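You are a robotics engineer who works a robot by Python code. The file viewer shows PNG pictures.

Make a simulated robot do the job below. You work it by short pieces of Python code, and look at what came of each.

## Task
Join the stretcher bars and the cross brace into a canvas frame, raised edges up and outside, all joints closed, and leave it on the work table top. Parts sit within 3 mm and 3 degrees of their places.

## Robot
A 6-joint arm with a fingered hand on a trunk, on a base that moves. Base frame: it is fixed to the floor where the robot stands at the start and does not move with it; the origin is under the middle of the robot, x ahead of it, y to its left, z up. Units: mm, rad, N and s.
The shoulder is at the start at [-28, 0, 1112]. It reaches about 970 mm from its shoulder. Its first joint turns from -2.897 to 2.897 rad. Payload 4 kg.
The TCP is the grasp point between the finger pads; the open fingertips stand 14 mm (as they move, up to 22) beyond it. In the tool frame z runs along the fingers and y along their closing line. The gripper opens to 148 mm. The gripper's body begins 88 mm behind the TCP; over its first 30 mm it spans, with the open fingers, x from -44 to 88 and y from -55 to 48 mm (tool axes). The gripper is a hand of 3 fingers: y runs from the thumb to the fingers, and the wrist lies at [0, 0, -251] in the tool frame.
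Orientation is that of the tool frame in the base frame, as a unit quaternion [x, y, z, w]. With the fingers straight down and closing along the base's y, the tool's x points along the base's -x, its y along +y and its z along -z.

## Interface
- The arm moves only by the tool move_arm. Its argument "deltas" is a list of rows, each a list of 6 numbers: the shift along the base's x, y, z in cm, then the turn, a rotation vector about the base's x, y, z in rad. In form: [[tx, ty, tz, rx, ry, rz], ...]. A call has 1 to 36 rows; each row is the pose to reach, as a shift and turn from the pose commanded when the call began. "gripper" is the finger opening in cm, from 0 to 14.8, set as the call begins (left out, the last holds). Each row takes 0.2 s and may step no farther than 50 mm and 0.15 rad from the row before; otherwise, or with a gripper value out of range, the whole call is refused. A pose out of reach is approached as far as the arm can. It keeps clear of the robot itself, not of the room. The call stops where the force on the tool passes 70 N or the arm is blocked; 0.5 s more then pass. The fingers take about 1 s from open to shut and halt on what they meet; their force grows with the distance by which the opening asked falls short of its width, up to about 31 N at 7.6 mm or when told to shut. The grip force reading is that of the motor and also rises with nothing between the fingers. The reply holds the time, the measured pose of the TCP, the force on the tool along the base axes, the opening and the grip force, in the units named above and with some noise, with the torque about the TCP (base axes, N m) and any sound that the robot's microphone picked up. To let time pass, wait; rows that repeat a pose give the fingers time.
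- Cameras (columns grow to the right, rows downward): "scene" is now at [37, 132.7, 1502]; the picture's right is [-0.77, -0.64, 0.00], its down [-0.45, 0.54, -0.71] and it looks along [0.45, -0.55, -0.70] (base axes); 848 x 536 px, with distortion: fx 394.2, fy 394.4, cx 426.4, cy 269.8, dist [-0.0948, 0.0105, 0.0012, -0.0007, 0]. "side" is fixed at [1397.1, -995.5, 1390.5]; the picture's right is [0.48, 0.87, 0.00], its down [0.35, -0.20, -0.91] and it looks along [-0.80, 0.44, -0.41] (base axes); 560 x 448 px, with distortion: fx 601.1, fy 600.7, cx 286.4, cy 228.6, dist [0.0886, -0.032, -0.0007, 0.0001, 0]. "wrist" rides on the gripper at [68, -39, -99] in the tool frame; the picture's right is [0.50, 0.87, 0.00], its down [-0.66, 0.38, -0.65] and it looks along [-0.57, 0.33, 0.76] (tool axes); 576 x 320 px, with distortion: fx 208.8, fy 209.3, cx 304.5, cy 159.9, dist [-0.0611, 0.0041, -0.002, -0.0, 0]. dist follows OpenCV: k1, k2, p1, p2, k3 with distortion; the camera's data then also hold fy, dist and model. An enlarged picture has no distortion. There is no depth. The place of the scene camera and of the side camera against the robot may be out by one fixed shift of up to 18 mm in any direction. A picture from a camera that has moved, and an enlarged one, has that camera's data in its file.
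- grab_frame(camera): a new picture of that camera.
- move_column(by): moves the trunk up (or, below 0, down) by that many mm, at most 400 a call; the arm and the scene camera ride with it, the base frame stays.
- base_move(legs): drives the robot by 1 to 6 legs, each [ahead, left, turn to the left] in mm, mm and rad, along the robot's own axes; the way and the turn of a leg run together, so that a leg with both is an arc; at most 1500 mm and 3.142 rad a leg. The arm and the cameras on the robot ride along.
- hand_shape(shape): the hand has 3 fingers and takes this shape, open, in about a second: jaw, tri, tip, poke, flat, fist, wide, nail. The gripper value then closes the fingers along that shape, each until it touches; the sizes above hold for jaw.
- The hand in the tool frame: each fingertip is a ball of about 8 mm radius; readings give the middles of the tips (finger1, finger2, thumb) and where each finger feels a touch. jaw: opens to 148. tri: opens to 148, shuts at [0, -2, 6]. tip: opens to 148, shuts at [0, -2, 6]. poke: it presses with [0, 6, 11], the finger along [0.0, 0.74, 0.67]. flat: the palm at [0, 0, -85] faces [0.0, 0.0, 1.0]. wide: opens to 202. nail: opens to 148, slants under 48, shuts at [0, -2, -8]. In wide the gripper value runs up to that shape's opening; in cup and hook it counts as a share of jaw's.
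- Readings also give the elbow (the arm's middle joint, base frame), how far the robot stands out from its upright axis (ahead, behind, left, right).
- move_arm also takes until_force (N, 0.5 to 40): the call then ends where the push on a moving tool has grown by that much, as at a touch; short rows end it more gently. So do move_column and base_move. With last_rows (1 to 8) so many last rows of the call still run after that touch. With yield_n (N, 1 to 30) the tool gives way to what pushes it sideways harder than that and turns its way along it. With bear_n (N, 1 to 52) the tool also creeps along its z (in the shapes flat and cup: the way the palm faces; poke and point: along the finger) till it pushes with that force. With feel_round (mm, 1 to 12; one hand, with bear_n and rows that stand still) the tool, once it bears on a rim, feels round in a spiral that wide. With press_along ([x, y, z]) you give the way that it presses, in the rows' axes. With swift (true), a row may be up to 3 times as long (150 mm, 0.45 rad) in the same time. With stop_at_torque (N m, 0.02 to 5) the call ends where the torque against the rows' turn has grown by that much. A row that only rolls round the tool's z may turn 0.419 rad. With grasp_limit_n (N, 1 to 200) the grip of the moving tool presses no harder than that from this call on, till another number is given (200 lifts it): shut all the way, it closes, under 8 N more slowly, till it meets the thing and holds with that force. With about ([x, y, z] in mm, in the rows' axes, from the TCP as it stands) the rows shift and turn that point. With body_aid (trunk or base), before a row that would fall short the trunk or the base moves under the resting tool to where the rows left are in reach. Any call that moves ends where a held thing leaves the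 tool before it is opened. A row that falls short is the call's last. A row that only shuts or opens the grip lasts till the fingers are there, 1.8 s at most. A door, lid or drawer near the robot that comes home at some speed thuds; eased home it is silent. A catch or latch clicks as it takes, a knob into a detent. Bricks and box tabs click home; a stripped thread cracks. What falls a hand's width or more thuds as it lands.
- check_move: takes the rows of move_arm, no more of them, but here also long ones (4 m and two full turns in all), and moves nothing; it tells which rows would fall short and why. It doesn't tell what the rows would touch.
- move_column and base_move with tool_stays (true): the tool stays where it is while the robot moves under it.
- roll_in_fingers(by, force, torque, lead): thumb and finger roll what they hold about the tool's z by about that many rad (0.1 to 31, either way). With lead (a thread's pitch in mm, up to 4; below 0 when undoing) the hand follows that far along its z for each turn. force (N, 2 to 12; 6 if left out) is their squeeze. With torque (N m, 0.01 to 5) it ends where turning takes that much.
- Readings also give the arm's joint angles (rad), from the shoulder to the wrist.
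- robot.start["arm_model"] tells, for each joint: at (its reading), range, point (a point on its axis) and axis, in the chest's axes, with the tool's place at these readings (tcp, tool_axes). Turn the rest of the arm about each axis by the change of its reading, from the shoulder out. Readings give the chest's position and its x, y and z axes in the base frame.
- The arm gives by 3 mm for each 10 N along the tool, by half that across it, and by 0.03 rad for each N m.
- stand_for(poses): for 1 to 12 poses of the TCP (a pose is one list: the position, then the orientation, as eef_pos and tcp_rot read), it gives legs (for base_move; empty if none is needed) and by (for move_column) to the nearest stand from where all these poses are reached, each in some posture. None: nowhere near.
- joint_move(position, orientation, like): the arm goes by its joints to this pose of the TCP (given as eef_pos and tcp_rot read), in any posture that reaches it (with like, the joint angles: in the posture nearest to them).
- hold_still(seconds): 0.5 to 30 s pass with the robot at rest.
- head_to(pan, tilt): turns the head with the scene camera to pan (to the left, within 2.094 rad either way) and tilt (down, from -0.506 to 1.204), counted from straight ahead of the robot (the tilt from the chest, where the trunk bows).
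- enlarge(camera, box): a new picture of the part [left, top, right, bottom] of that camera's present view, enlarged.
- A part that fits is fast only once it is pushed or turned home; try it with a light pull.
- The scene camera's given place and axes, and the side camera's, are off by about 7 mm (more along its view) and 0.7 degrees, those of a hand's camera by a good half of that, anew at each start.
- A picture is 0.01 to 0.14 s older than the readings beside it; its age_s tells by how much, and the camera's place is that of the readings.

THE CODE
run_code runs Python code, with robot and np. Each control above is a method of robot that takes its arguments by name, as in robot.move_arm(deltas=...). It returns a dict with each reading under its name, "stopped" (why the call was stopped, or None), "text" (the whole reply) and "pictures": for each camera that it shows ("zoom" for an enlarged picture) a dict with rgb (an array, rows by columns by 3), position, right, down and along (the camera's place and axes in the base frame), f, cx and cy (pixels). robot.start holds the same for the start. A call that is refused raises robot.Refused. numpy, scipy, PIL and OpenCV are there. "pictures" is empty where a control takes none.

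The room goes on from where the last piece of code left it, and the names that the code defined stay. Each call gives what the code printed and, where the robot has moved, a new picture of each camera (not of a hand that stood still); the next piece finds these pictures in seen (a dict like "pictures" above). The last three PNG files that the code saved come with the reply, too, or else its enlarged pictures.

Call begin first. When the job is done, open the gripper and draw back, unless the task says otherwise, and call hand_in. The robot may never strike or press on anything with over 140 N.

Request:
begin()

```text
The code runs in /workdir/runs/start0.
clock: 0.0
eef_pos: [-20.6, -431.7, 1102.4]
tcp_rot: [0.0, 1.0, 0.0, 0.0]
ft_force: [-0.7, -0.6, -0.2]
wrist_torque: [-0.01, -0.03, 0.03]
width: 147.9
grip_force: 0.1
shape: jaw
fingertips: [[71.4, 40.7, 5.4], [-71.6, 40.7, 6.6], [0.4, -81.6, 6.1]]
joint angles: [1.635, 0.187, 0.0, 1.85, 0.161, 1.119, 3.005]
elbow: [15.6, -108.7, 1466.5]
trunk travel left (down, up): [-263.0, 54.0]
robot x, y, heading: [1.9, 1.9, -0.001]
stands out: [260.0, 286.0, 355.0, 523.0]
chest position: [-56.1, 0.6, 1115.9]
chest axes: [[0.9896, 0.0, -0.1439], [0.0, 1.0, 0.0], [0.1439, 0.0, 0.9896]]
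head pan, tilt: [-0.88, 0.778]
at 0 s; pictures: scene, wrist, side
```

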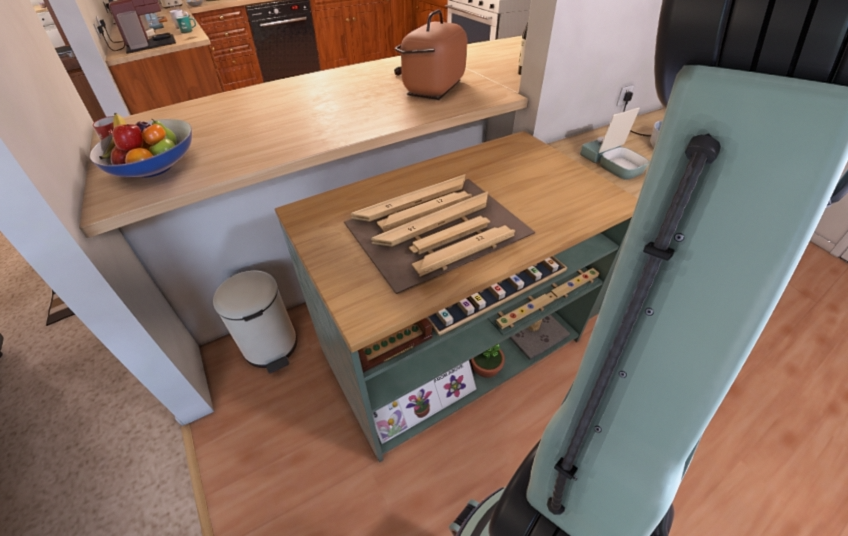

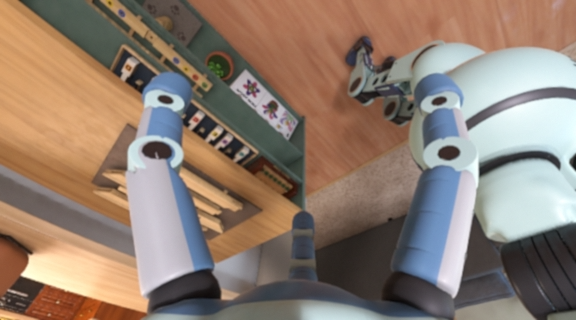

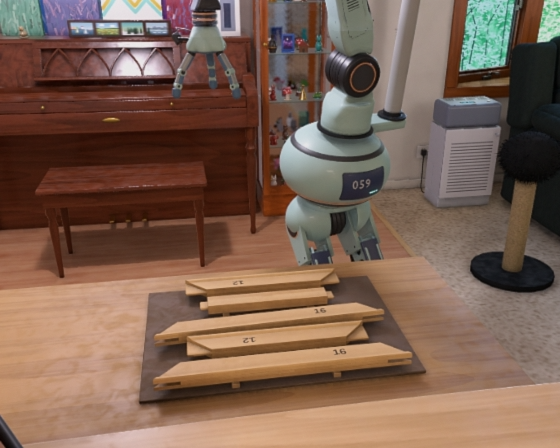

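```python
import json
print({k:(v if k not in('pictures',) else None) for k,v in robot.start.items()})
from PIL import Image
r=robot.enlarge(camera='scene',box=[330,160,550,300])
Image.fromarray(r['pictures']['zoom']['rgb']).save('a.png')
print({k:v for k,v in r['pictures']['zoom'].items() if k!='rgb'}, r['pictures']['zoom']['rgb'].shape)
r=robot.enlarge(camera='side',box=[130,250,440,420])
Image.fromarray(r['pictures']['zoom']['rgb']).save('b.png')
print({k:v for k,v in r['pictures']['zoom'].items() if k!='rgb'}, r['pictures']['zoom']['rgb'].shape)
```

```text
{'stopped': None, 'text': 'clock: 0.0\neef_pos: [-20.6, -431.7, 1102.4]\ntcp_rot: [0.0, 1.0, 0.0, 0.0]\nft_force: [-0.7, -0.6, -0.2]\nwrist_torque: [-0.01, -0.03, 0.03]\nwidth: 147.9\ngrip_force: 0.1\nshape: jaw\nfingertips: [[71.4, 40.7, 5.4], [-71.6, 40.7, 6.6], [0.4, -81.6, 6.1]]\njoint angles: [1.635, 0.187, 0.0, 1.85, 0.161, 1.119, 3.005]\nelbow: [15.6, -108.7, 1466.5]\ntrunk travel left (down, up): [-263.0, 54.0]\nrobot x, y, heading: [1.9, 1.9, -0.001]\nstands out: [260.0, 286.0, 355.0, 523.0]\nchest position: [-56.1, 0.6, 1115.9]\nchest axes: [[0.9896, 0.0, -0.1439], [0.0, 1.0, 0.0], [0.1439, 0.0, 0.9896]]\nhead pan, tilt: [-0.88, 0.778]', 'clock': 0.0, 'eef_pos': [-20.6, -431.7, 1102.4], 'tcp_rot': [0.0, 1.0, 0.0, 0.0], 'ft_force': [-0.7, -0.6, -0.2], 'wrist_torque': [-0.01, -0.03, 0.03], 'width': 147.9, 'grip_force': 0.1, 'shape': 'jaw', 'fingertips': [[71.4, 40.7, 5.4], [-71.6, 40.7, 6.6], [0.4, -81.6, 6.1]], 'joint angles': [1.635, 0.187, 0.0, 1.85, 0.161, 1.119, 3.005], 'elbow': [15.6, -108.7, 1466.5], 'trunk travel left (down, up)': [-263.0, 54.0], 'robot x, y, heading': [1.9, 1.9, -0.001], 'stands out': [260.0, 286.0, 355.0, 523.0], 'chest position': [-56.1, 0.6, 1115.9], 'chest axes': [[0.9896, 0.0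, -0.1439], [0.0, 1.0, 0.0], [0.1439, 0.0, 0.9896]], 'head pan, tilt': [-0.88, 0.778], 'pictures': None, 'arm_model': {'at': [1.6359, 0.18762, 0.0, 1.85057, 0.16074, 1.11806, 3.00476], 'range': [[-2.86234, 2.86234], [-1.46608, 2.05949], [0.0, 0.0], [0.03491, 2.56563], [-2.86234, 2.86234], [-2.00713, 2.00713], [-3.00197, 3.00197]], 'point': [[30.0, 0.0, -167.5], [30.0, 0.0, 0.0], [28.6, -20.9, 110.3], [23.0, -106.9, 360.7], [15.5, -222.6, 344.9], [1.8, -431.9, 239.0], [11.9, -431.9, 169.7]], 'axis': [[0.0, 0.0, -1.0], [0.9979, -0.0651, 0.0], [0.0, 0.0, 0.0], [0.9979, -0.0651, 0.0], [-0.0581, -0.8909, -0.4505], [0.9803, -0.1362, 0.1429], [0.1442, 0.0, -0.9895]], 'slides': [False, False, False, False, False, False, False], 'tcp': [38.0, -431.9, -9.0], 'tool_axes': [[-0.9895, -0.0002, -0.1442], [-0.0002, 1.0, 0.0], [0.1442, 0.0, -0.9895]]}}
{'position': array([  37. ,  132.7, 1502. ]), 'right': array([-0.7709, -0.6369,  0.    ]), 'down': array([-0.4471,  0.5412, -0.7122]), 'along': array([ 0.4536, -0.549 , -0.702 ]), 'f': 1495.1, 'cx': 370.3, 'cy': 424.1, 'age_s': 0.018} (540, 848, 3)
{'position': array([1397.1, -995.5, 1390.5]), 'right': array([0.4843, 0.8749, 0.    ]), 'down': array([ 0.355 , -0.1965, -0.914 ]), 'along': array([-0.7996,  0.4427, -0.4058]), 'f': 1092.1, 'cx': 282.4, 'cy': 32.0, 'age_s': 0.041} (445, 560, 3)
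at 0 s; pictures: a.png, b.png
```

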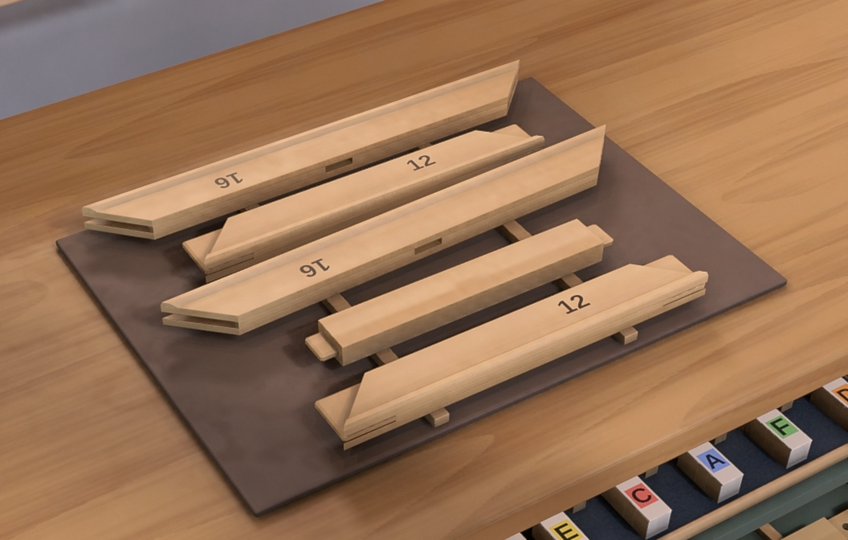

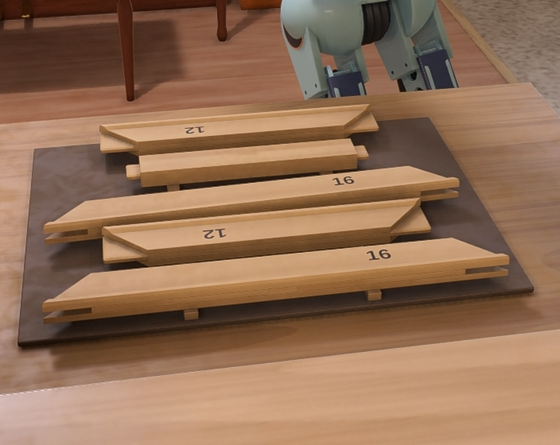

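```python
import cv2
def zoom(cam,box,name):
    r=robot.enlarge(camera=cam,box=box)
    p=r['pictures']['zoom']
    Image.fromarray(p['rgb']).save(name)
    return p
zs=[zoom('scene',[340,195,460,285],'a.png'),zoom('scene',[430,165,540,255],'b.png'),zoom('side',[145,265,275,400],'c.png')]
```

```text
at 0 s; pictures: a.png, b.png, c.png
```

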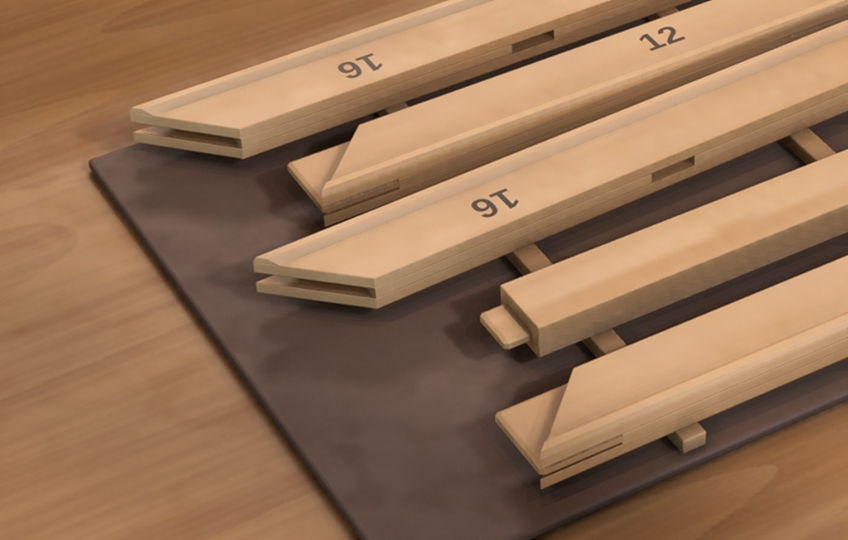

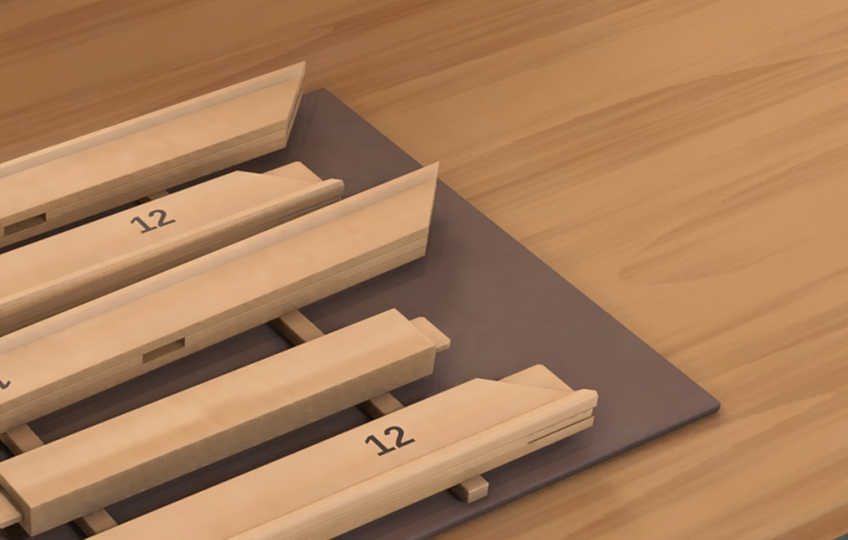

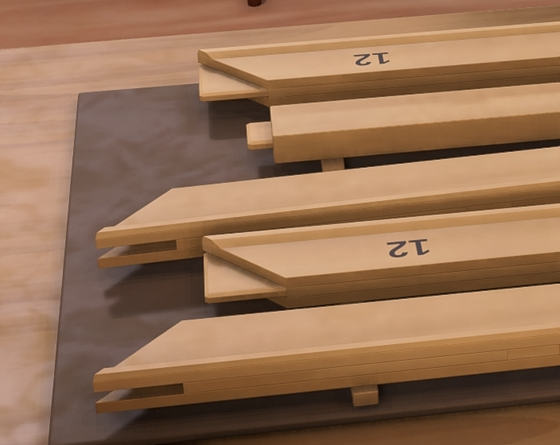

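```python
from scipy.spatial.transform import Rotation as Rot
def ray(p,u,v):
    if p.get('dist') is not None:
        K=np.array([[p['f'],0,p['cx']],[0,p.get('fy',p['f']),p['cy']],[0,0,1]])
        x,y=cv2.undistortPointsIter(np.array([[[u,v]]],float),K,np.array(p['dist'],float),None,None,(3,100,1e-9))[0,0]
    else:
        x=(u-p['cx'])/p['f'];y=(v-p['cy'])/p['f']
    d=np.array(p['along'])+x*np.array(p['right'])+y*np.array(p['down'])
    return np.array(p['position'],float),d/np.linalg.norm(d)
def tri(obs):
    A=np.zeros((3,3));b=np.zeros(3);rs=[ray(*o) for o in obs]
    for o,d in rs:
        M=np.eye(3)-np.outer(d,d);A+=M;b+=M@o
    X=np.linalg.solve(A,b)
    return X,[round(float(np.linalg.norm(np.cross(X-o,d))),1) for o,d in rs]
def onz(p,u,v,z):
    o,d=ray(p,u,v);return o+d*(z-o[2])/d[2]
def proj(p,X):
    X=np.atleast_2d(np.array(X,float))-np.array(p['position'])
    c=np.stack([X@np.array(p['right']),X@np.array(p['down']),X@np.array(p['along'])],1)
    x=c[:,0]/c[:,2];y=c[:,1]/c[:,2]
    if p.get('dist') is not None:
        k1,k2,p1,p2,k3=p['dist'];r2=x*x+y*y;f=1+k1*r2+k2*r2**2+k3*r2**3
        x,y=x*f+2*p1*x*y+p2*(r2+2*x*x),y*f+p1*(r2+2*y*y)+2*p2*x*y
    return np.stack([x*p['f']+p['cx'],y*p.get('fy',p['f'])+p['cy']],1)
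np.set_printoptions(precision=1,suppress=True,linewidth=160)
s1=zoom('scene',[330,160,550,300],'/tmp/a.png');d1=zoom('side',[130,250,440,420],'/tmp/b.png')
for n,a,b in [('mat',(56,242),(535,291)),('mat',(257,514),(430,117)),('mat',(787,283),(34,149)),('mat',(527,78),(19,344)),
 ('16a tipL',(83,208),(509,255)),('16a tipR',(519,60),(44,303)),('16a innerL',(154,222),(452,238)),('16b tipL',(162,304),(459,178)),('16b tipR',(605,125),(44,226)),('16b inner',(238,316),(407,166)),
 ('12b in',(364,372),(346,124)),('12b in',(631,264),(135,141))]:
    print(n,*tri([(s1,*a),(d1,*b)]))
S0=robot.start['pictures']['scene'];D0=robot.start['pictures']['side']
print({k:v for k,v in S0.items() if k!='rgb'})
for uv in [(275,209),(351,351),(520,132),(640,215),(548,143),(82,232),(527,98)]:
    print(uv,onz(S0,*uv,720))
```

```text
mat [ 814.1 -421.4  790.6] [3.0, 3.0]
mat [ 503.7 -311.3  789.7] [4.6, 4.6]
mat [ 352.8 -732.3  790.9] [4.5, 4.5]
mat [ 665.1 -840.1  794.1] [2.8, 2.8]
16a tipL [ 794.8 -437.9  822.6] [2.8, 2.8]
16a tipR [ 660.5 -816.   824.1] [4.2, 4.2]
16a innerL [ 744.8 -462.6  818.7] [3.4, 3.4]
16b tipL [ 668.9 -396.6  821.5] [3.1, 3.1]
16b tipR [ 549.9 -780.8  822.7] [4.2, 4.2]
16b inner [ 620.9 -424.3  818.2] [2.4, 2.4]
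12b in [ 515.5 -433.3  819.1] [4.3, 4.3]
12b in [ 438.5 -646.3  819.1] [3.7, 3.7]
{'position': array([  37. ,  132.7, 1502. ]), 'right': array([-0.8, -0.6,  0. ]), 'down': array([-0.4,  0.5, -0.7]), 'along': array([ 0.5, -0.5, -0.7]), 'f': 394.2, 'cx': 426.4, 'cy': 269.8, 'fy': 394.4, 'dist': array([-0.1,  0. ,  0. , -0. ,  0. ]), 'model': 'radial', 'age_s': 0.018}
(275, 209) [1129.6 -377.8  720. ]
(351, 351) [ 505.9 -156.6  720. ]
(520, 132) [  780.5 -1430.    720. ]
(640, 215) [  149.7 -1150.    720. ]
(548, 143) [  634.4 -1416.7   720. ]
(82, 232) [1569.   127.7  720. ]
(527, 98) [  958.6 -1823.    720. ]
at 0 s; pictures: a.png, b.png
```

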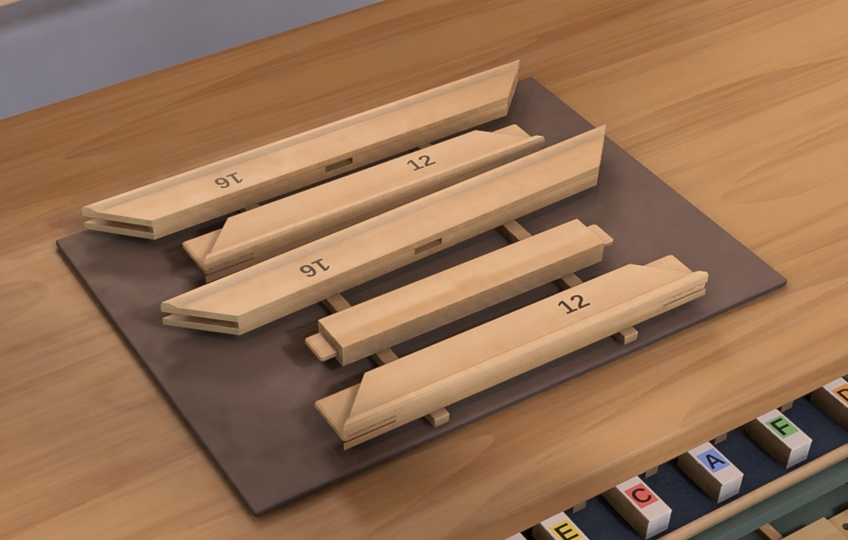

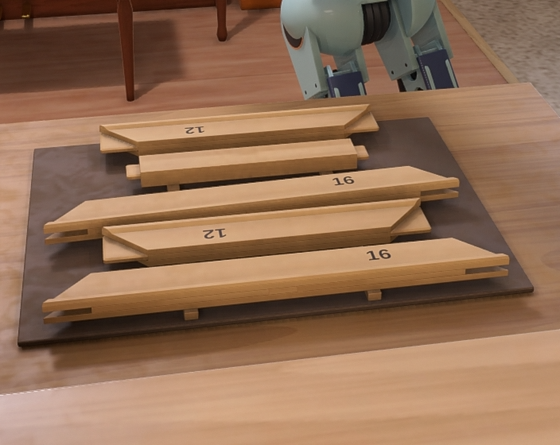

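```python
for uv in [(275,209),(351,351),(520,132),(640,215),(548,143),(500,290)]:
    print(uv,onz(S0,*uv,786))
print(onz(S0,380,459,0),onz(S0,578,340,0))
r=robot.head_to(pan=-1.3,tilt=0.75)
p=robot.grab_frame(camera='scene')['pictures']['scene'];Image.fromarray(p['rgb']).save('a.png')
r=robot.head_to(pan=0.0,tilt=0.9)
p=robot.grab_frame(camera='scene')['pictures']['scene'];Image.fromarray(p['rgb']).save('b.png')
r=robot.head_to(pan=-0.88,tilt=0.78)
print(r['text'])
```

```text
(275, 209) [1037.3 -334.8  786. ]
(351, 351) [ 466.3 -132.2  786. ]
(520, 132) [  717.8 -1298.1   786. ]
(640, 215) [  140.2 -1041.8   786. ]
(548, 143) [  584.  -1285.9   786. ]
(500, 290) [ 314.4 -488.3  786. ]
[ 504.3 -163.3    0. ] [  165.2 -1133.6     0. ]
clock: 4.7
eef_pos: [-20.6, -431.7, 1102.4]
tcp_rot: [0.0, 1.0, 0.0, 0.0]
ft_force: [0.3, -0.4, 0.8]
wrist_torque: [0.02, 0.01, 0.0]
width: 147.9
grip_force: 0.1
shape: jaw
fingertips: [[71.4, 40.7, 5.4], [-71.6, 40.7, 6.6], [0.4, -81.6, 6.1]]
joint angles: [1.635, 0.187, 0.0, 1.85, 0.161, 1.119, 3.005]
elbow: [15.6, -108.7, 1466.5]
trunk travel left (down, up): [-263.0, 54.0]
robot x, y, heading: [1.9, 1.9, -0.001]
stands out: [260.0, 286.0, 355.0, 523.0]
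chest position: [-56.1, 0.6, 1115.9]
chest axes: [[0.9896, 0.0, -0.1439], [0.0, 1.0, 0.0], [0.1439, 0.0, 0.9896]]
head pan, tilt: [-0.88, 0.782]
at 5 s; pictures: scene, wrist, side, a.png, b.png
```

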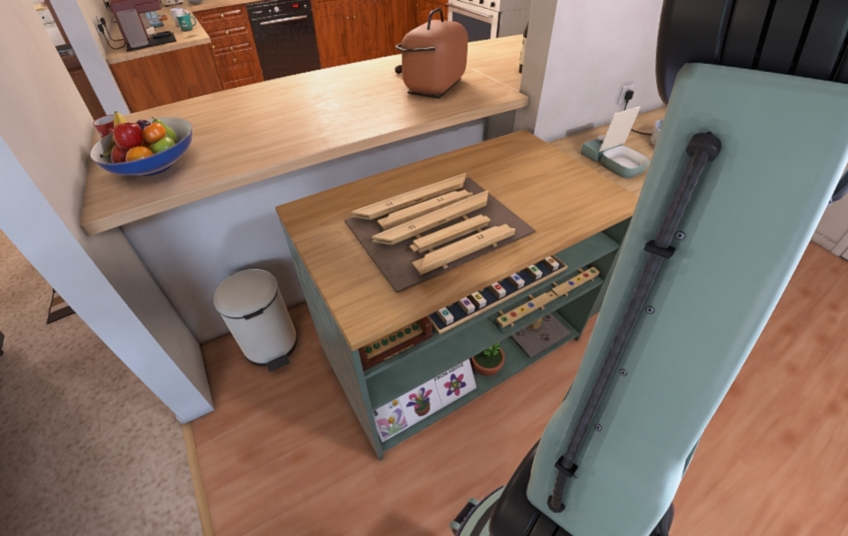

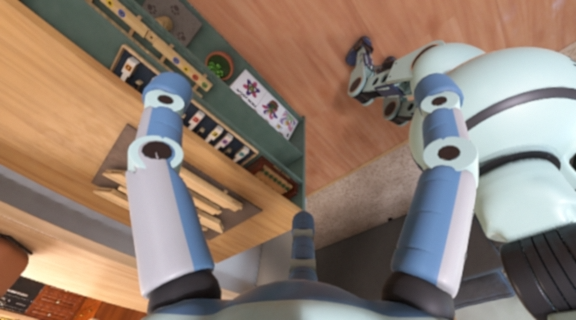

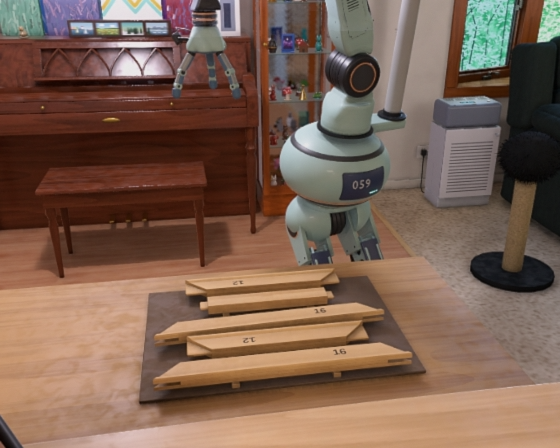

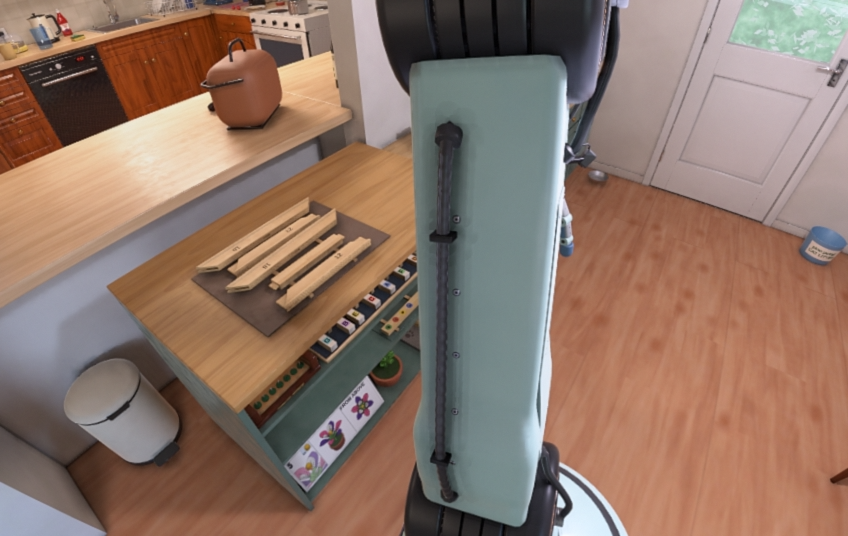

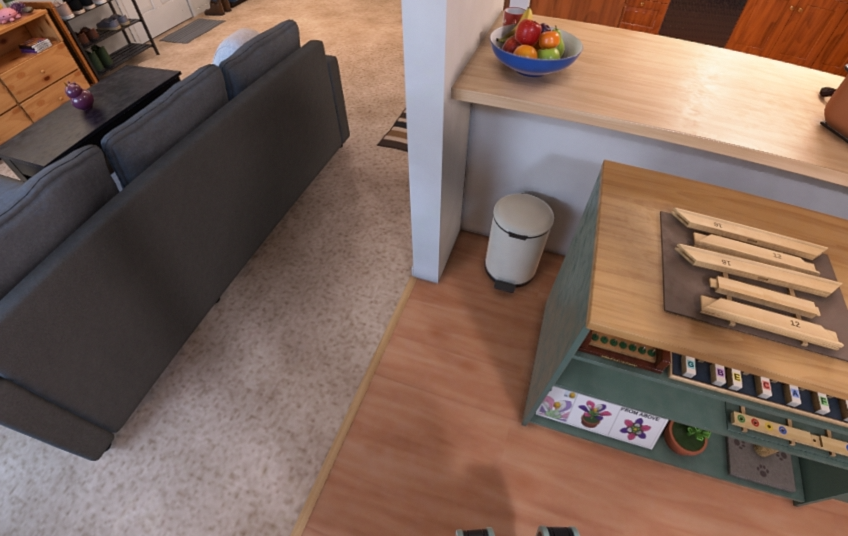

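```python
for uv in [(59,279),(204,266),(48,262)]:
    print(onz(D0,*uv,0))
r=robot.base_move(legs=[[0,0,-0.341],[0,-520,0],[120,0,0]])
print(r['text'])
r=robot.head_to(pan=0.0,tilt=0.85)
```

```text
[-1348.8  -708.7     0. ]
[-1139.1   -61.4     0. ]
[-1559.4  -723.2     0. ]
clock: 12.0
eef_pos: [-225.3, -925.7, 1102.3]
tcp_rot: [0.17, 0.986, -0.001, 0.0]
ft_force: [0.0, -0.7, 0.0]
wrist_torque: [0.05, -0.02, -0.01]
width: 147.9
grip_force: 0.1
shape: jaw
fingertips: [[71.4, 40.7, 5.4], [-71.6, 40.7, 6.6], [0.4, -81.6, 6.1]]
joint angles: [1.635, 0.187, 0.0, 1.85, 0.161, 1.119, 3.005]
elbow: [-80.5, -632.5, 1469.0]
trunk travel left (down, up): [-263.0, 54.0]
robot x, y, heading: [-59.1, -524.3, -0.343]
stands out: [260.0, 285.0, 355.0, 523.0]
chest position: [-114.6, -508.0, 1116.3]
chest axes: [[0.9325, -0.331, -0.1446], [0.3345, 0.9424, 0.0], [0.1363, -0.0484, 0.9895]]
head pan, tilt: [-0.88, 0.782]
at 14 s; pictures: scene, wrist, side
```

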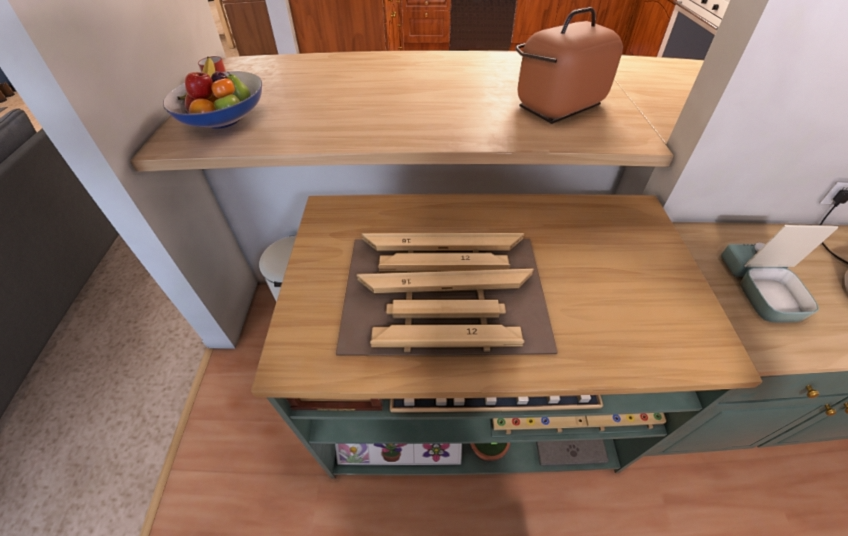

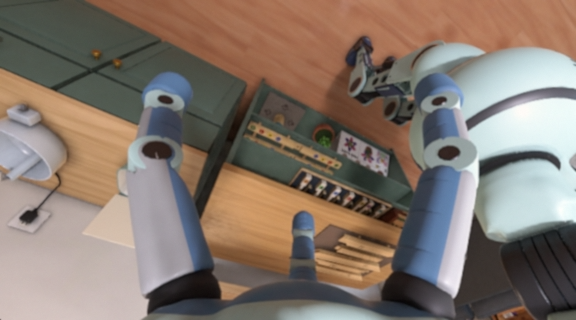

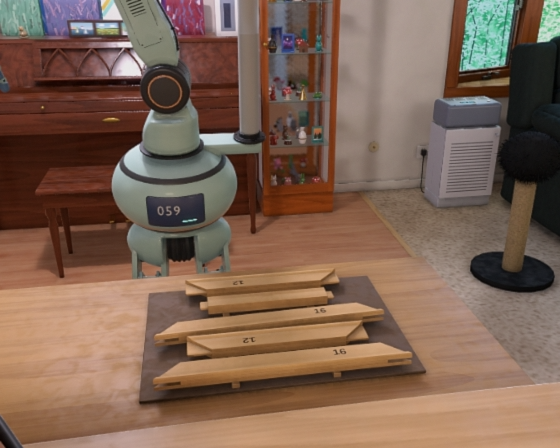

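```python
TH=-0.341
RT=Rot.from_euler('z',TH).as_matrix()   # table axes (U,V,Z) in base
def T(X): return np.array(X,float)@RT
def B(X): return np.array(X,float)@RT.T
S1=seen['scene']
print(T(S1['position']))
for uv in [(309,196),(252,391),(761,381),(655,196),(133,160),(673,154)]:
    print(uv,T(onz(S1,*uv,786)))
z1=zoom('scene',[330,220,570,370],'a.png')
z2=zoom('scene',[345,265,475,355],'b.png')
z3=zoom('scene',[435,265,565,360],'c.png')
```

```text
[ 187.2 -305.9 1495. ]
(309, 196) [1095.3   36.5  786. ]
(252, 391) [499.5  30.3 786. ]
(761, 381) [ 508.4 -993.3  786. ]
(655, 196) [1106.6 -991.4  786. ]
(133, 160) [1315.5  709.5  786. ]
(673, 154) [ 1345.  -1157.4   786. ]
at 14 s; pictures: a.png, b.png, c.png
```

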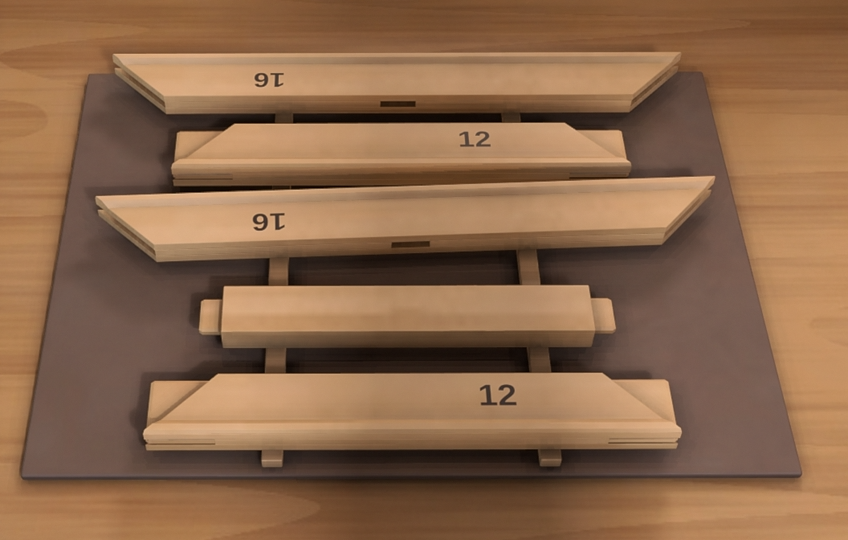

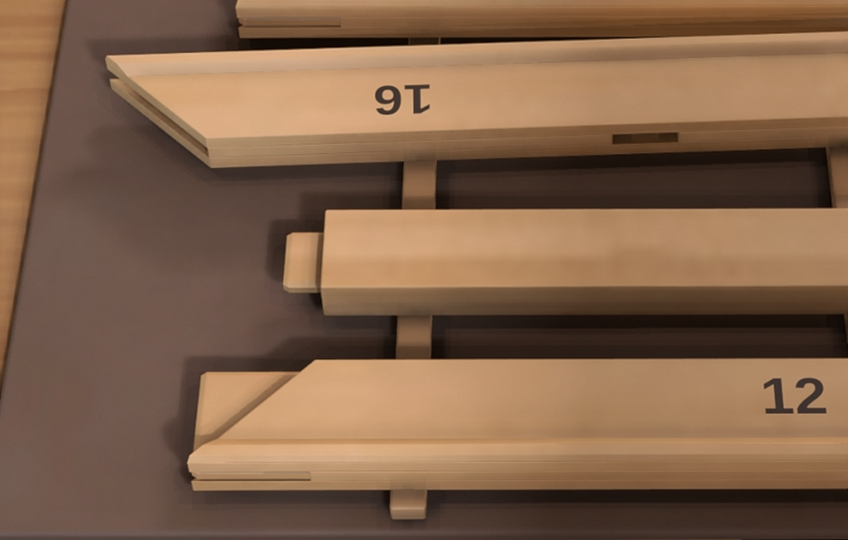

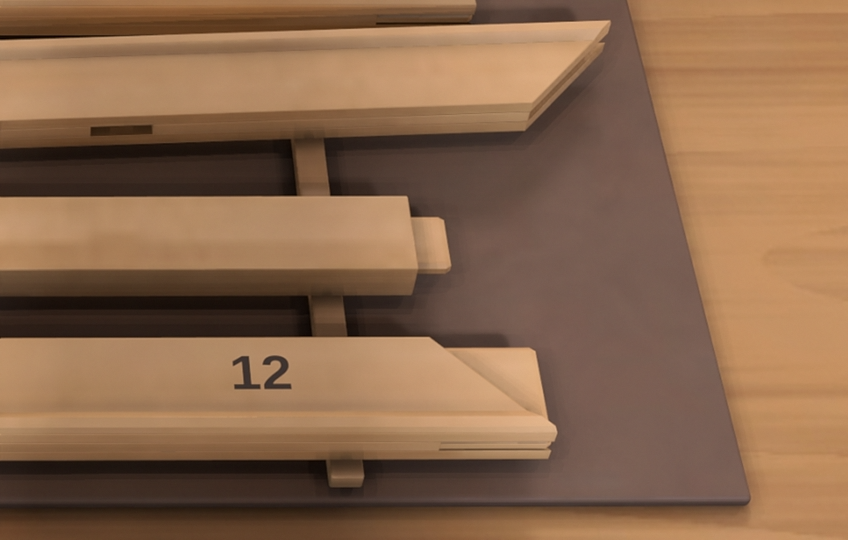

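```python
for n,a,b,c in [('mat',(56,242),(535,291),(88,74)),('mat',(257,514),(430,117),(21,475)),('mat',(787,283),(34,149),(802,474)),('mat',(527,78),(19,344),(702,72)),
 ('16a tipL',(83,208),(509,255),(113,53)),('16a tipR',(519,60),(44,303),(681,52)),('16a innerL',(154,222),(452,238),(164,97)),('16b tipL',(162,304),(459,178),(96,197)),('16b tipR',(605,125),(44,226),(714,176)),('16b inner',(238,316),(407,166),(155,245)),
 ('12b in',(364,372),(346,124),(217,374)),('12b in',(631,264),(135,141),(603,372))]:
    X,e=tri([(s1,*a),(d1,*b),(z1,*c)]);X2,e2=tri([(s1,*a),(z1,*c)])
    print(n,T(X),e,T(X2),e2)
print()
for n,p,uv in [('12b inL',z2,(315,360)),('12b inR',z3,(431,337)),('12b outL',z2,(188,465)),('12b outR',z3,(557,432)),('br FL',z2,(326,210)),('br NL',z2,(322,288)),('br FR',z3,(408,196)),('br NR',z3,(417,269)),('16b inL',z2,(206,139)),('16b inR',z3,(530,103)),('16b tipL',z2,(107,57)),('16b tipR',z3,(611,21))]:
    print(n,T(onz(p,*uv,819)))
for n,p,uv in [('br tenon',z2,(286,234)),('br tenon',z2,(283,287)),('br tenon',z3,(444,218)),('br tenon',z3,(451,266)),('12 tenon',z2,(201,374)),('12 tenon',z3,(535,349)),('mort',z2,(612,134)),('mort',z2,(678,132))]:
    print(n,T(onz(p,*uv,813)))
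```

```text
mat [ 907.8 -123.6  791.3] [4.2, 2.0, 2.5] [ 897.5 -124.1  800. ] [1.9, 1.9]
mat [ 579.1 -124.2  790.4] [5.4, 3.9, 1.8] [ 573.  -125.7  798.6] [2.4, 2.4]
mat [ 578.9 -571.9  791.6] [4.9, 4.3, 1.7] [ 573.7 -569.1  799.9] [2.3, 2.3]
mat [ 908.  -569.7  794.3] [2.5, 3.2, 0.8] [ 904.2 -569.2  798. ] [0.4, 0.4]
16a tipL [ 895.9 -146.2  823.3] [3.7, 2.1, 1.8] [ 888.7 -146.8  829. ] [1.9, 1.9]
16a tipR [ 896.2 -547.9  824.7] [4.4, 4.1, 1.1] [ 886.6 -544.7  833.3] [1.3, 1.3]
16a innerL [ 856.5 -185.8  819.3] [4.3, 2.5, 2.0] [ 847.2 -186.   827.4] [1.7, 1.7]
16b tipL [ 763.1 -149.4  821.9] [3.7, 2.5, 1.4] [ 756.9 -150.2  827.9] [1.5, 1.5]
16b tipR [ 780.3 -551.4  823.2] [4.7, 3.8, 1.4] [ 770.6 -547.1  833.4] [1.5, 1.5]
16b inner [ 726.6 -191.1  818.5] [3.3, 1.8, 1.9] [ 720.  -190.9  825.7] [1.1, 1.1]
12b in [ 630.3 -235.2  819.2] [4.8, 3.9, 1.0] [ 623.4 -235.5  827.8] [1.1, 1.1]
12b in [ 630.4 -461.4  819.6] [4.7, 2.9, 2.2] [ 622.8 -457.9  829.6] [2.1, 2.1]

12b inL [ 630.6 -234.5  819. ]
12b inR [ 631.5 -460.   819. ]
12b outL [ 589.6 -195.1  819. ]
12b outR [ 592.  -499.3  819. ]
br FL [ 694.4 -234.7  819. ]
br NL [ 660.4 -235.2  819. ]
br FR [ 695.5 -459.2  819. ]
br NR [ 661.6 -458.5  819. ]
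16b inL [ 726.9 -188.6  819. ]
16b inR [ 741.6 -513.1  819. ]
16b tipL [ 766.7 -147.5  819. ]
16b tipR [ 785.  -553.1  819. ]
br tenon [ 688.1 -220.3  813. ]
br tenon [ 665.  -220.8  813. ]
br tenon [ 689.5 -473.1  813. ]
br tenon [ 667.2 -472.9  813. ]
12 tenon [ 628.8 -195.2  813. ]
12 tenon [ 630.3 -498.7  813. ]
mort [ 734.3 -338.5  813. ]
mort [ 735.3 -363.1  813. ]
at 14 s; pictures: none, as the robot has not moved
```

```python
print('counter corner',*[T(tri([(S0,82,226),(S1,131,158)])[0])],T(tri([(S0,527,96),(S1,673,152)])[0]))
for z in (900,950,1000,1050):
    print(z,T(onz(S1,400,153,z)),T(onz(D0,300,410,z)))
print('neighbour',T(tri([(S0,581,145),(S1,722,247)])[0]))
def Rtool(psi):  # psi deg in table frame
    return Rot.from_euler('z',TH+np.radians(psi))*Rot.from_quat([0,1,0,0])
def pose(P,psi): return list(B(P))+list(Rtool(psi).as_quat())
print(robot.stand_for(poses=[pose([880,-350,810],-90),pose([610,-350,810],-90),pose([890,-730,795],-90),pose([530,-730,795],-90),pose([720,-900,795],-180),pose([880,-350,900],-90)]))
```

```text
counter corner [1098.8  518.   923.7] [1089.9 -968.   946.8]
900 [1137.6 -232.1  900. ] [1088.3 -361.3  900. ]
950 [1057.7 -238.3  950. ] [1145.5 -372.5  950. ]
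1000 [ 977.9 -244.5 1000. ] [1202.8 -383.6 1000. ]
1050 [ 898.  -250.7 1050. ] [1260.  -394.8 1050. ]
neighbour [  856.1 -1057.6   823.6]
{'stopped': None, 'text': 'legs: None\nby: None', 'legs': None, 'by': None, 'pictures': {}}
at 14 s; pictures: scene, wrist, side
```

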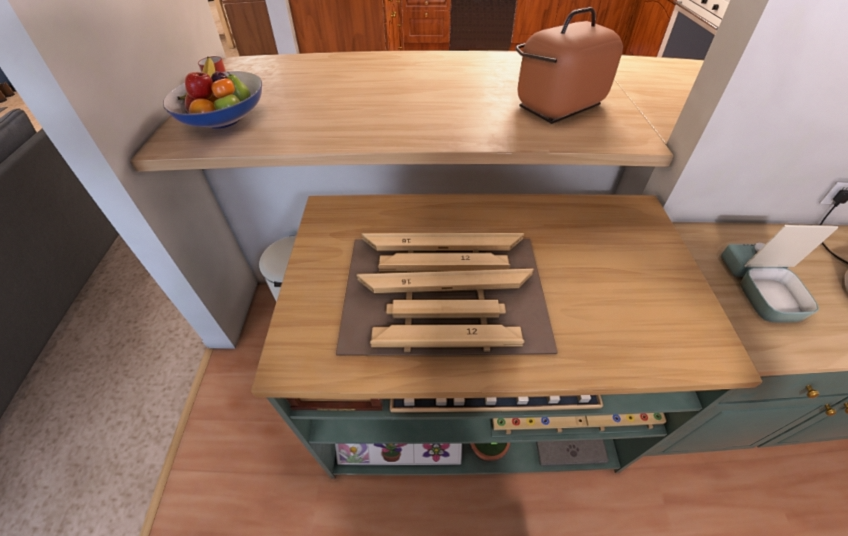

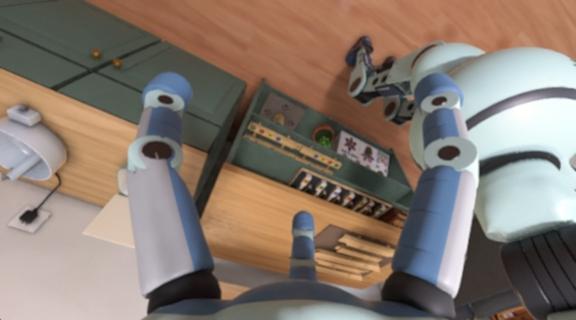

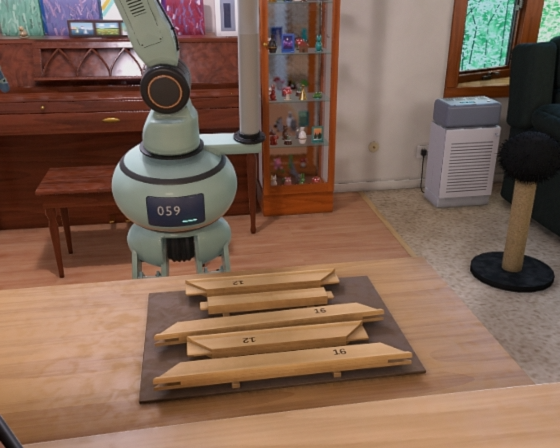

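```python
for ps in ([pose([880,-350,810],-90)],[pose([880,-350,810],-90),pose([610,-350,810],-90),pose([880,-350,880],-90)],[pose([890,-730,795],-90),pose([530,-730,795],-90),pose([720,-900,795],-180)]):
    print(robot.stand_for(poses=ps)['text'])
r=robot.joint_move(position=list(B([600,-420,1000])),orientation=list(Rtool(-90).as_quat()),like=[-0.1,0.4,0,1.7,0,1.0,0])
print(r['text'])
```

```text
legs: None
by: None
legs: None
by: None
legs: None
by: None
clock: 17.4
eef_pos: [424.0, -597.0, 999.2]
tcp_rot: [0.816, 0.578, -0.001, -0.002]
ft_force: [-0.5, 0.4, -0.4]
wrist_torque: [0.01, 0.0, 0.02]
width: 147.9
grip_force: 0.0
shape: jaw
fingertips: [[71.4, 40.7, 5.4], [-71.6, 40.7, 6.6], [0.4, -81.6, 6.1]]
joint angles: [-0.195, 0.368, 0.0, 1.681, -0.033, 0.955, 0.213]
elbow: [126.0, -558.1, 1419.4]
trunk travel left (down, up): [-263.0, 54.0]
robot x, y, heading: [-58.7, -524.4, -0.343]
stands out: [534.0, 286.0, 334.0, 260.0]
chest position: [-115.0, -508.0, 1116.2]
chest axes: [[0.9326, -0.3311, -0.1439], [0.3346, 0.9424, 0.0001], [0.1355, -0.0482, 0.9896]]
head pan, tilt: [0.002, 0.85]
at 17 s; pictures: scene, wrist, side
```

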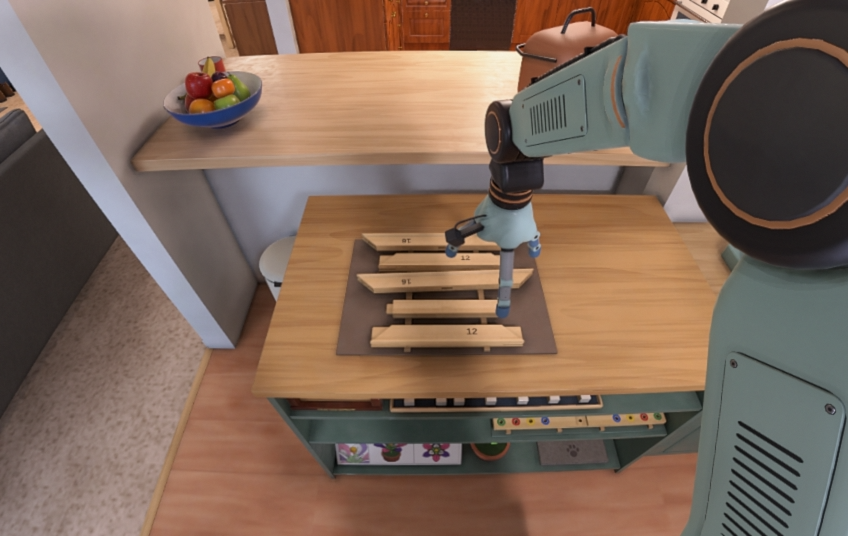

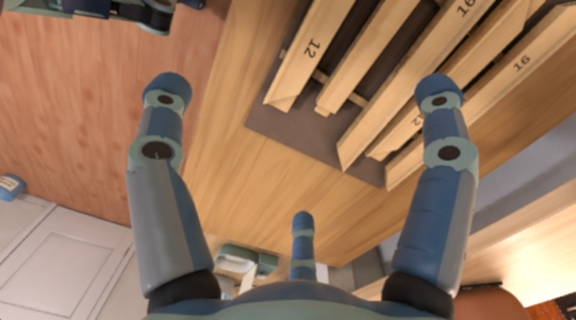

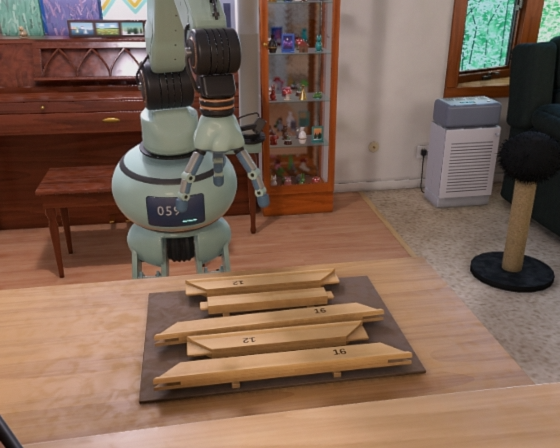

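```python
cur=T(r['eef_pos'])
for U in (700,750,780,800,830,880):
    d=B(np.array([U,-400,810])-cur)/10
    print(U,robot.check_move(deltas=[list(d)+[0,0,0]])['text'])
    print('   ',robot.stand_for(poses=[pose([U,-400,810],-90)])['text'].replace('\n',' '))
```

```text
700 every row is in reach
fingertips at the last pose, as now bent (base frame): [[589.0, -557.0, 805.0], [542.0, -691.0, 805.0], [450.0, -583.0, 805.0]]
    legs: [[75.0, 0.0, 0.0]] by: 0.0
750 every row is in reach
fingertips at the last pose, as now bent (base frame): [[636.0, -574.0, 805.0], [589.0, -708.0, 805.0], [497.0, -600.0, 805.0]]
    legs: [[75.0, 75.0, 0.0]] by: 0.0
780 every row is in reach
fingertips at the last pose, as now bent (base frame): [[665.0, -584.0, 805.0], [617.0, -718.0, 805.0], [525.0, -610.0, 805.0]]
    legs: [[75.0, 75.0, 0.0]] by: 0.0
800 every row is in reach
fingertips at the last pose, as now bent (base frame): [[684.0, -591.0, 805.0], [636.0, -725.0, 805.0], [544.0, -617.0, 805.0]]
    legs: [[75.0, 75.0, 0.0]] by: 0.0
830 would fall short: row 1 (row 1: the arm is stretched; short by 34.0 mm and 0.0 rad; no clear posture reaches the last pose from here; it does with the base 100.0 mm ahead and 0.0 to the left; it does with the tool turned by [0.227, -0.471, 0.0] rad about the base axes; with body_aid the robot looks for a place from which the rows are in reach)
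fingertips at the last pose, as now bent (base frame): [[712.0, -601.0, 805.0], [664.0, -735.0, 805.0], [572.0, -627.0, 805.0]]
    legs: [[75.0, 75.0, 0.0]] by: 0.0
880 would fall short: row 1 (row 1: the arm is stretched; short by 91.0 mm and 0.0 rad; no clear posture reaches the last pose from here; it does with the base 200.0 mm ahead and 0.0 to the left; with body_aid the robot looks for a place from which the rows are in reach)
fingertips at the last pose, as now bent (base frame): [[759.0, -618.0, 805.0], [711.0, -751.0, 805.0], [619.0, -643.0, 805.0]]
    legs: None by: None
at 17 s; pictures: scene, wrist, side
```

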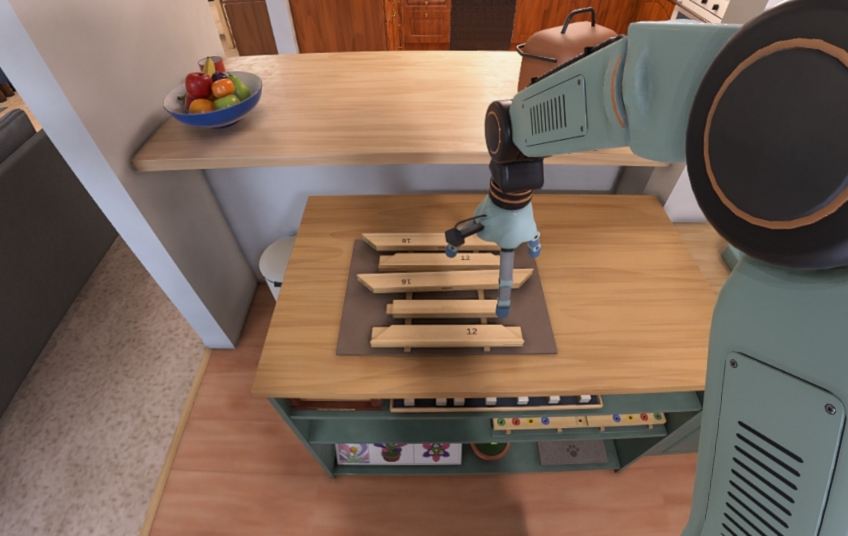

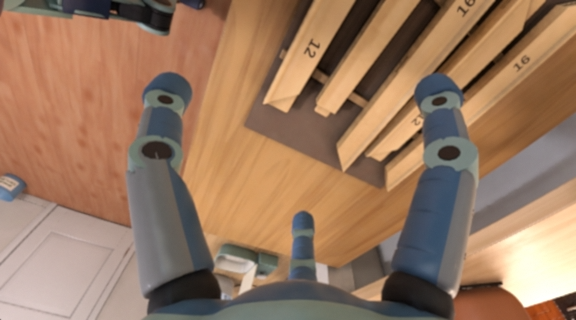

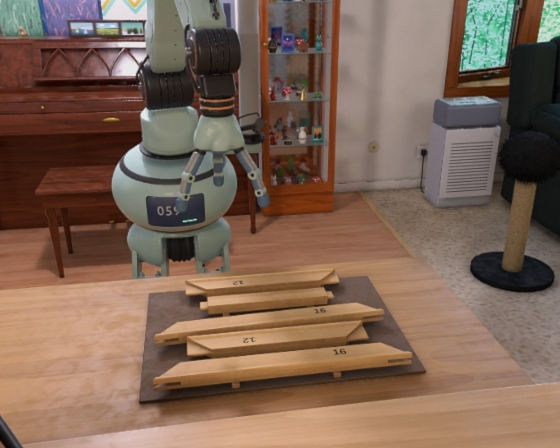

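```python
L=r
RTr=Rot.from_matrix(RT)
def upd(r):
    global L
    if 'eef_pos' in r: L=r
    return r
def cur(): return T(L['eef_pos'])
def curR(): return Rot.from_quat(L['tcp_rot'])
def tips(r=None):
    r=r or L
    return T(np.array(r['eef_pos'])+Rot.from_quat(r['tcp_rot']).apply(r['fingertips']))
def ori(r=None):
    r=r or L
    M=RT.T@Rot.from_quat(r['tcp_rot']).as_matrix()
    psi=np.degrees(np.arctan2(-M[0,1],M[1,1]))
    return psi,np.degrees(M[0,2]),np.degrees(M[1,2])
def st(tag='',r=None):
    r=r or L
    o=ori(r)
    print(tag,'P',T(r['eef_pos']),'psi %.2f leanU %.2f leanV %.2f'%o,'F',T(r['ft_force']),'M',np.round(T(r['wrist_torque']),2).tolist(),'w',r['width'],'g',r['grip_force'],'stop',r['stopped'],*[f'{k}:{v}' for k,v in r.items() if 'sound' in k or 'touch' in k or 'heard' in k])
def rel(d=(0,0,0),rv=(0,0,0),step=30,astep=0.1,hold=1,**kw):
    d=np.array(d,float);rv=np.array(rv,float)
    n=max(1,int(np.ceil(np.linalg.norm(d)/step)),int(np.ceil(np.linalg.norm(rv)/astep)))
    assert n+hold<=36,n
    rows=[list(B(d)*i/n/10)+list(B(rv)*i/n) for i in range(1,n+1)]
    rows+=[rows[-1]]*hold
    return upd(robot.move_arm(deltas=rows,**kw))
def goto(P,psi=None,R=None,**kw):
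    if R is None and psi is not None: R=Rtool(psi)
    rv=(0,0,0) if R is None else T((R*curR().inv()).as_rotvec())
    return rel(np.array(P,float)-cur(),rv,**kw)
def grip(mm,n=6,**kw):
    return upd(robot.move_arm(deltas=[[0]*6]*n,gripper=mm/10,**kw))
def still(s=0.6): return upd(robot.hold_still(seconds=s))
upd(robot.base_move(legs=[[90,0,0]]));st('base');print(T(L['robot x, y, heading'][:2]+[0]))
goto([700,-680,900],-90);st()
for w in (80,60,50,40,30,0):
    grip(w);print(w,L['width'],L['fingertips'])
goto([700,-680,830],-90);st()
rel([0,0,-45],step=2,until_force=2);st('touch');print(L['text']);print(tips())
still();st();print(tips())
```

```text
base P [ 690.4 -419.3  999.7] psi -90.16 leanU 0.00 leanV 0.00 F [ 0.7 -0.3 -0.2] M [0.03, 0.0, -0.04] w 147.9 g 0.1 stop None
[ 207.4 -513.9    0. ]
 P [ 699.2 -680.8  901.9] psi -90.16 leanU 0.00 leanV 0.00 F [-0.6 -0.7  0.1] M [0.0, 0.0, 0.0] w 147.9 g 0.0 stop None
80 79.4 [[41.4, 23.7, 5.3], [-41.0, 23.5, 6.3], [0.5, -47.9, 6.2]]
60 59.2 [[31.4, 19.2, 6.3], [-32.3, 19.2, 6.7], [0.5, -37.3, 5.7]]
50 51.0 [[27.8, 14.9, 6.8], [-27.9, 15.7, 6.1], [0.1, -32.4, 6.4]]
40 38.9 [[24.0, 13.7, 5.4], [-24.0, 13.8, 5.8], [-0.3, -28.1, 6.3]]
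30 30.1 [[19.8, 11.6, 4.7], [-19.0, 11.8, 5.1], [0.4, -22.9, 6.9]]
0 0.0 [[4.5, 3.6, 5.8], [-5.3, 2.8, 6.0], [0.2, -5.3, 5.0]]
 P [ 701.4 -679.4  829.6] psi -89.59 leanU 0.00 leanV 0.00 F [ 0.7  0.5 -0.4] M [0.01, -0.06, 0.0] w 0.0 g 30.8 stop None
touch P [ 700.7 -679.6  795. ] psi -89.59 leanU -0.09 leanV 0.07 F [ 0.6 -0.7  1. ] M [0.04, -0.04, -0.02] w 0.0 g 31.1 stop stopped in row 19: the force on the tool changed by as much as was asked; the commanded pose now lies on the row's line, as far along as the tool got
clock: 39.1
eef_pos: [433.1, -874.8, 795.0]
tcp_rot: [0.815, 0.58, 0.0, -0.001]
ft_force: [0.3, -0.8, 1.0]
wrist_torque: [0.02, -0.05, -0.02]
width: 0.0
grip_force: 31.1
shape: jaw
fingertips: [[4.7, 4.0, 4.9], [-5.3, 2.8, 6.0], [0.2, -5.3, 5.0]]
joint angles: [0.304, 0.778, 0.0, 1.628, 0.077, 0.599, -0.374]
elbow: [260.3, -731.8, 1309.2]
joints allow a turn about the tool's z of: [3.316, -2.618]
trunk travel left (down, up): [-263.0, 54.0]
robot x, y, heading: [23.9, -553.9, -0.339]
stands out: [550.0, 286.0, 334.0, 260.0]
chest position: [-29.8, -536.9, 1117.4]
chest axes: [[0.9329, -0.3301, -0.1439], [0.3336, 0.9427, 0.0], [0.1357, -0.048, 0.9896]]
head pan, tilt: [0.002, 0.85]
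stopped in row 19: the force on the tool changed by as much as was asked; the commanded pose now lies on the row's line, as far along as the tool got
[[ 704.7 -674.9  790.1]
 [ 703.5 -684.9  789. ]
 [ 695.4 -679.4  790. ]]
 P [ 701.7 -679.8  795.3] psi -89.59 leanU 0.00 leanV 0.00 F [ 0.  -0.3  0.6] M [-0.03, 0.01, 0.0] w 0.0 g 31.2 stop None
[[ 705.7 -675.   790.4]
 [ 704.6 -685.   789.3]
 [ 696.4 -679.6  790.3]]
at 40 s; pictures: scene, wrist, side
```

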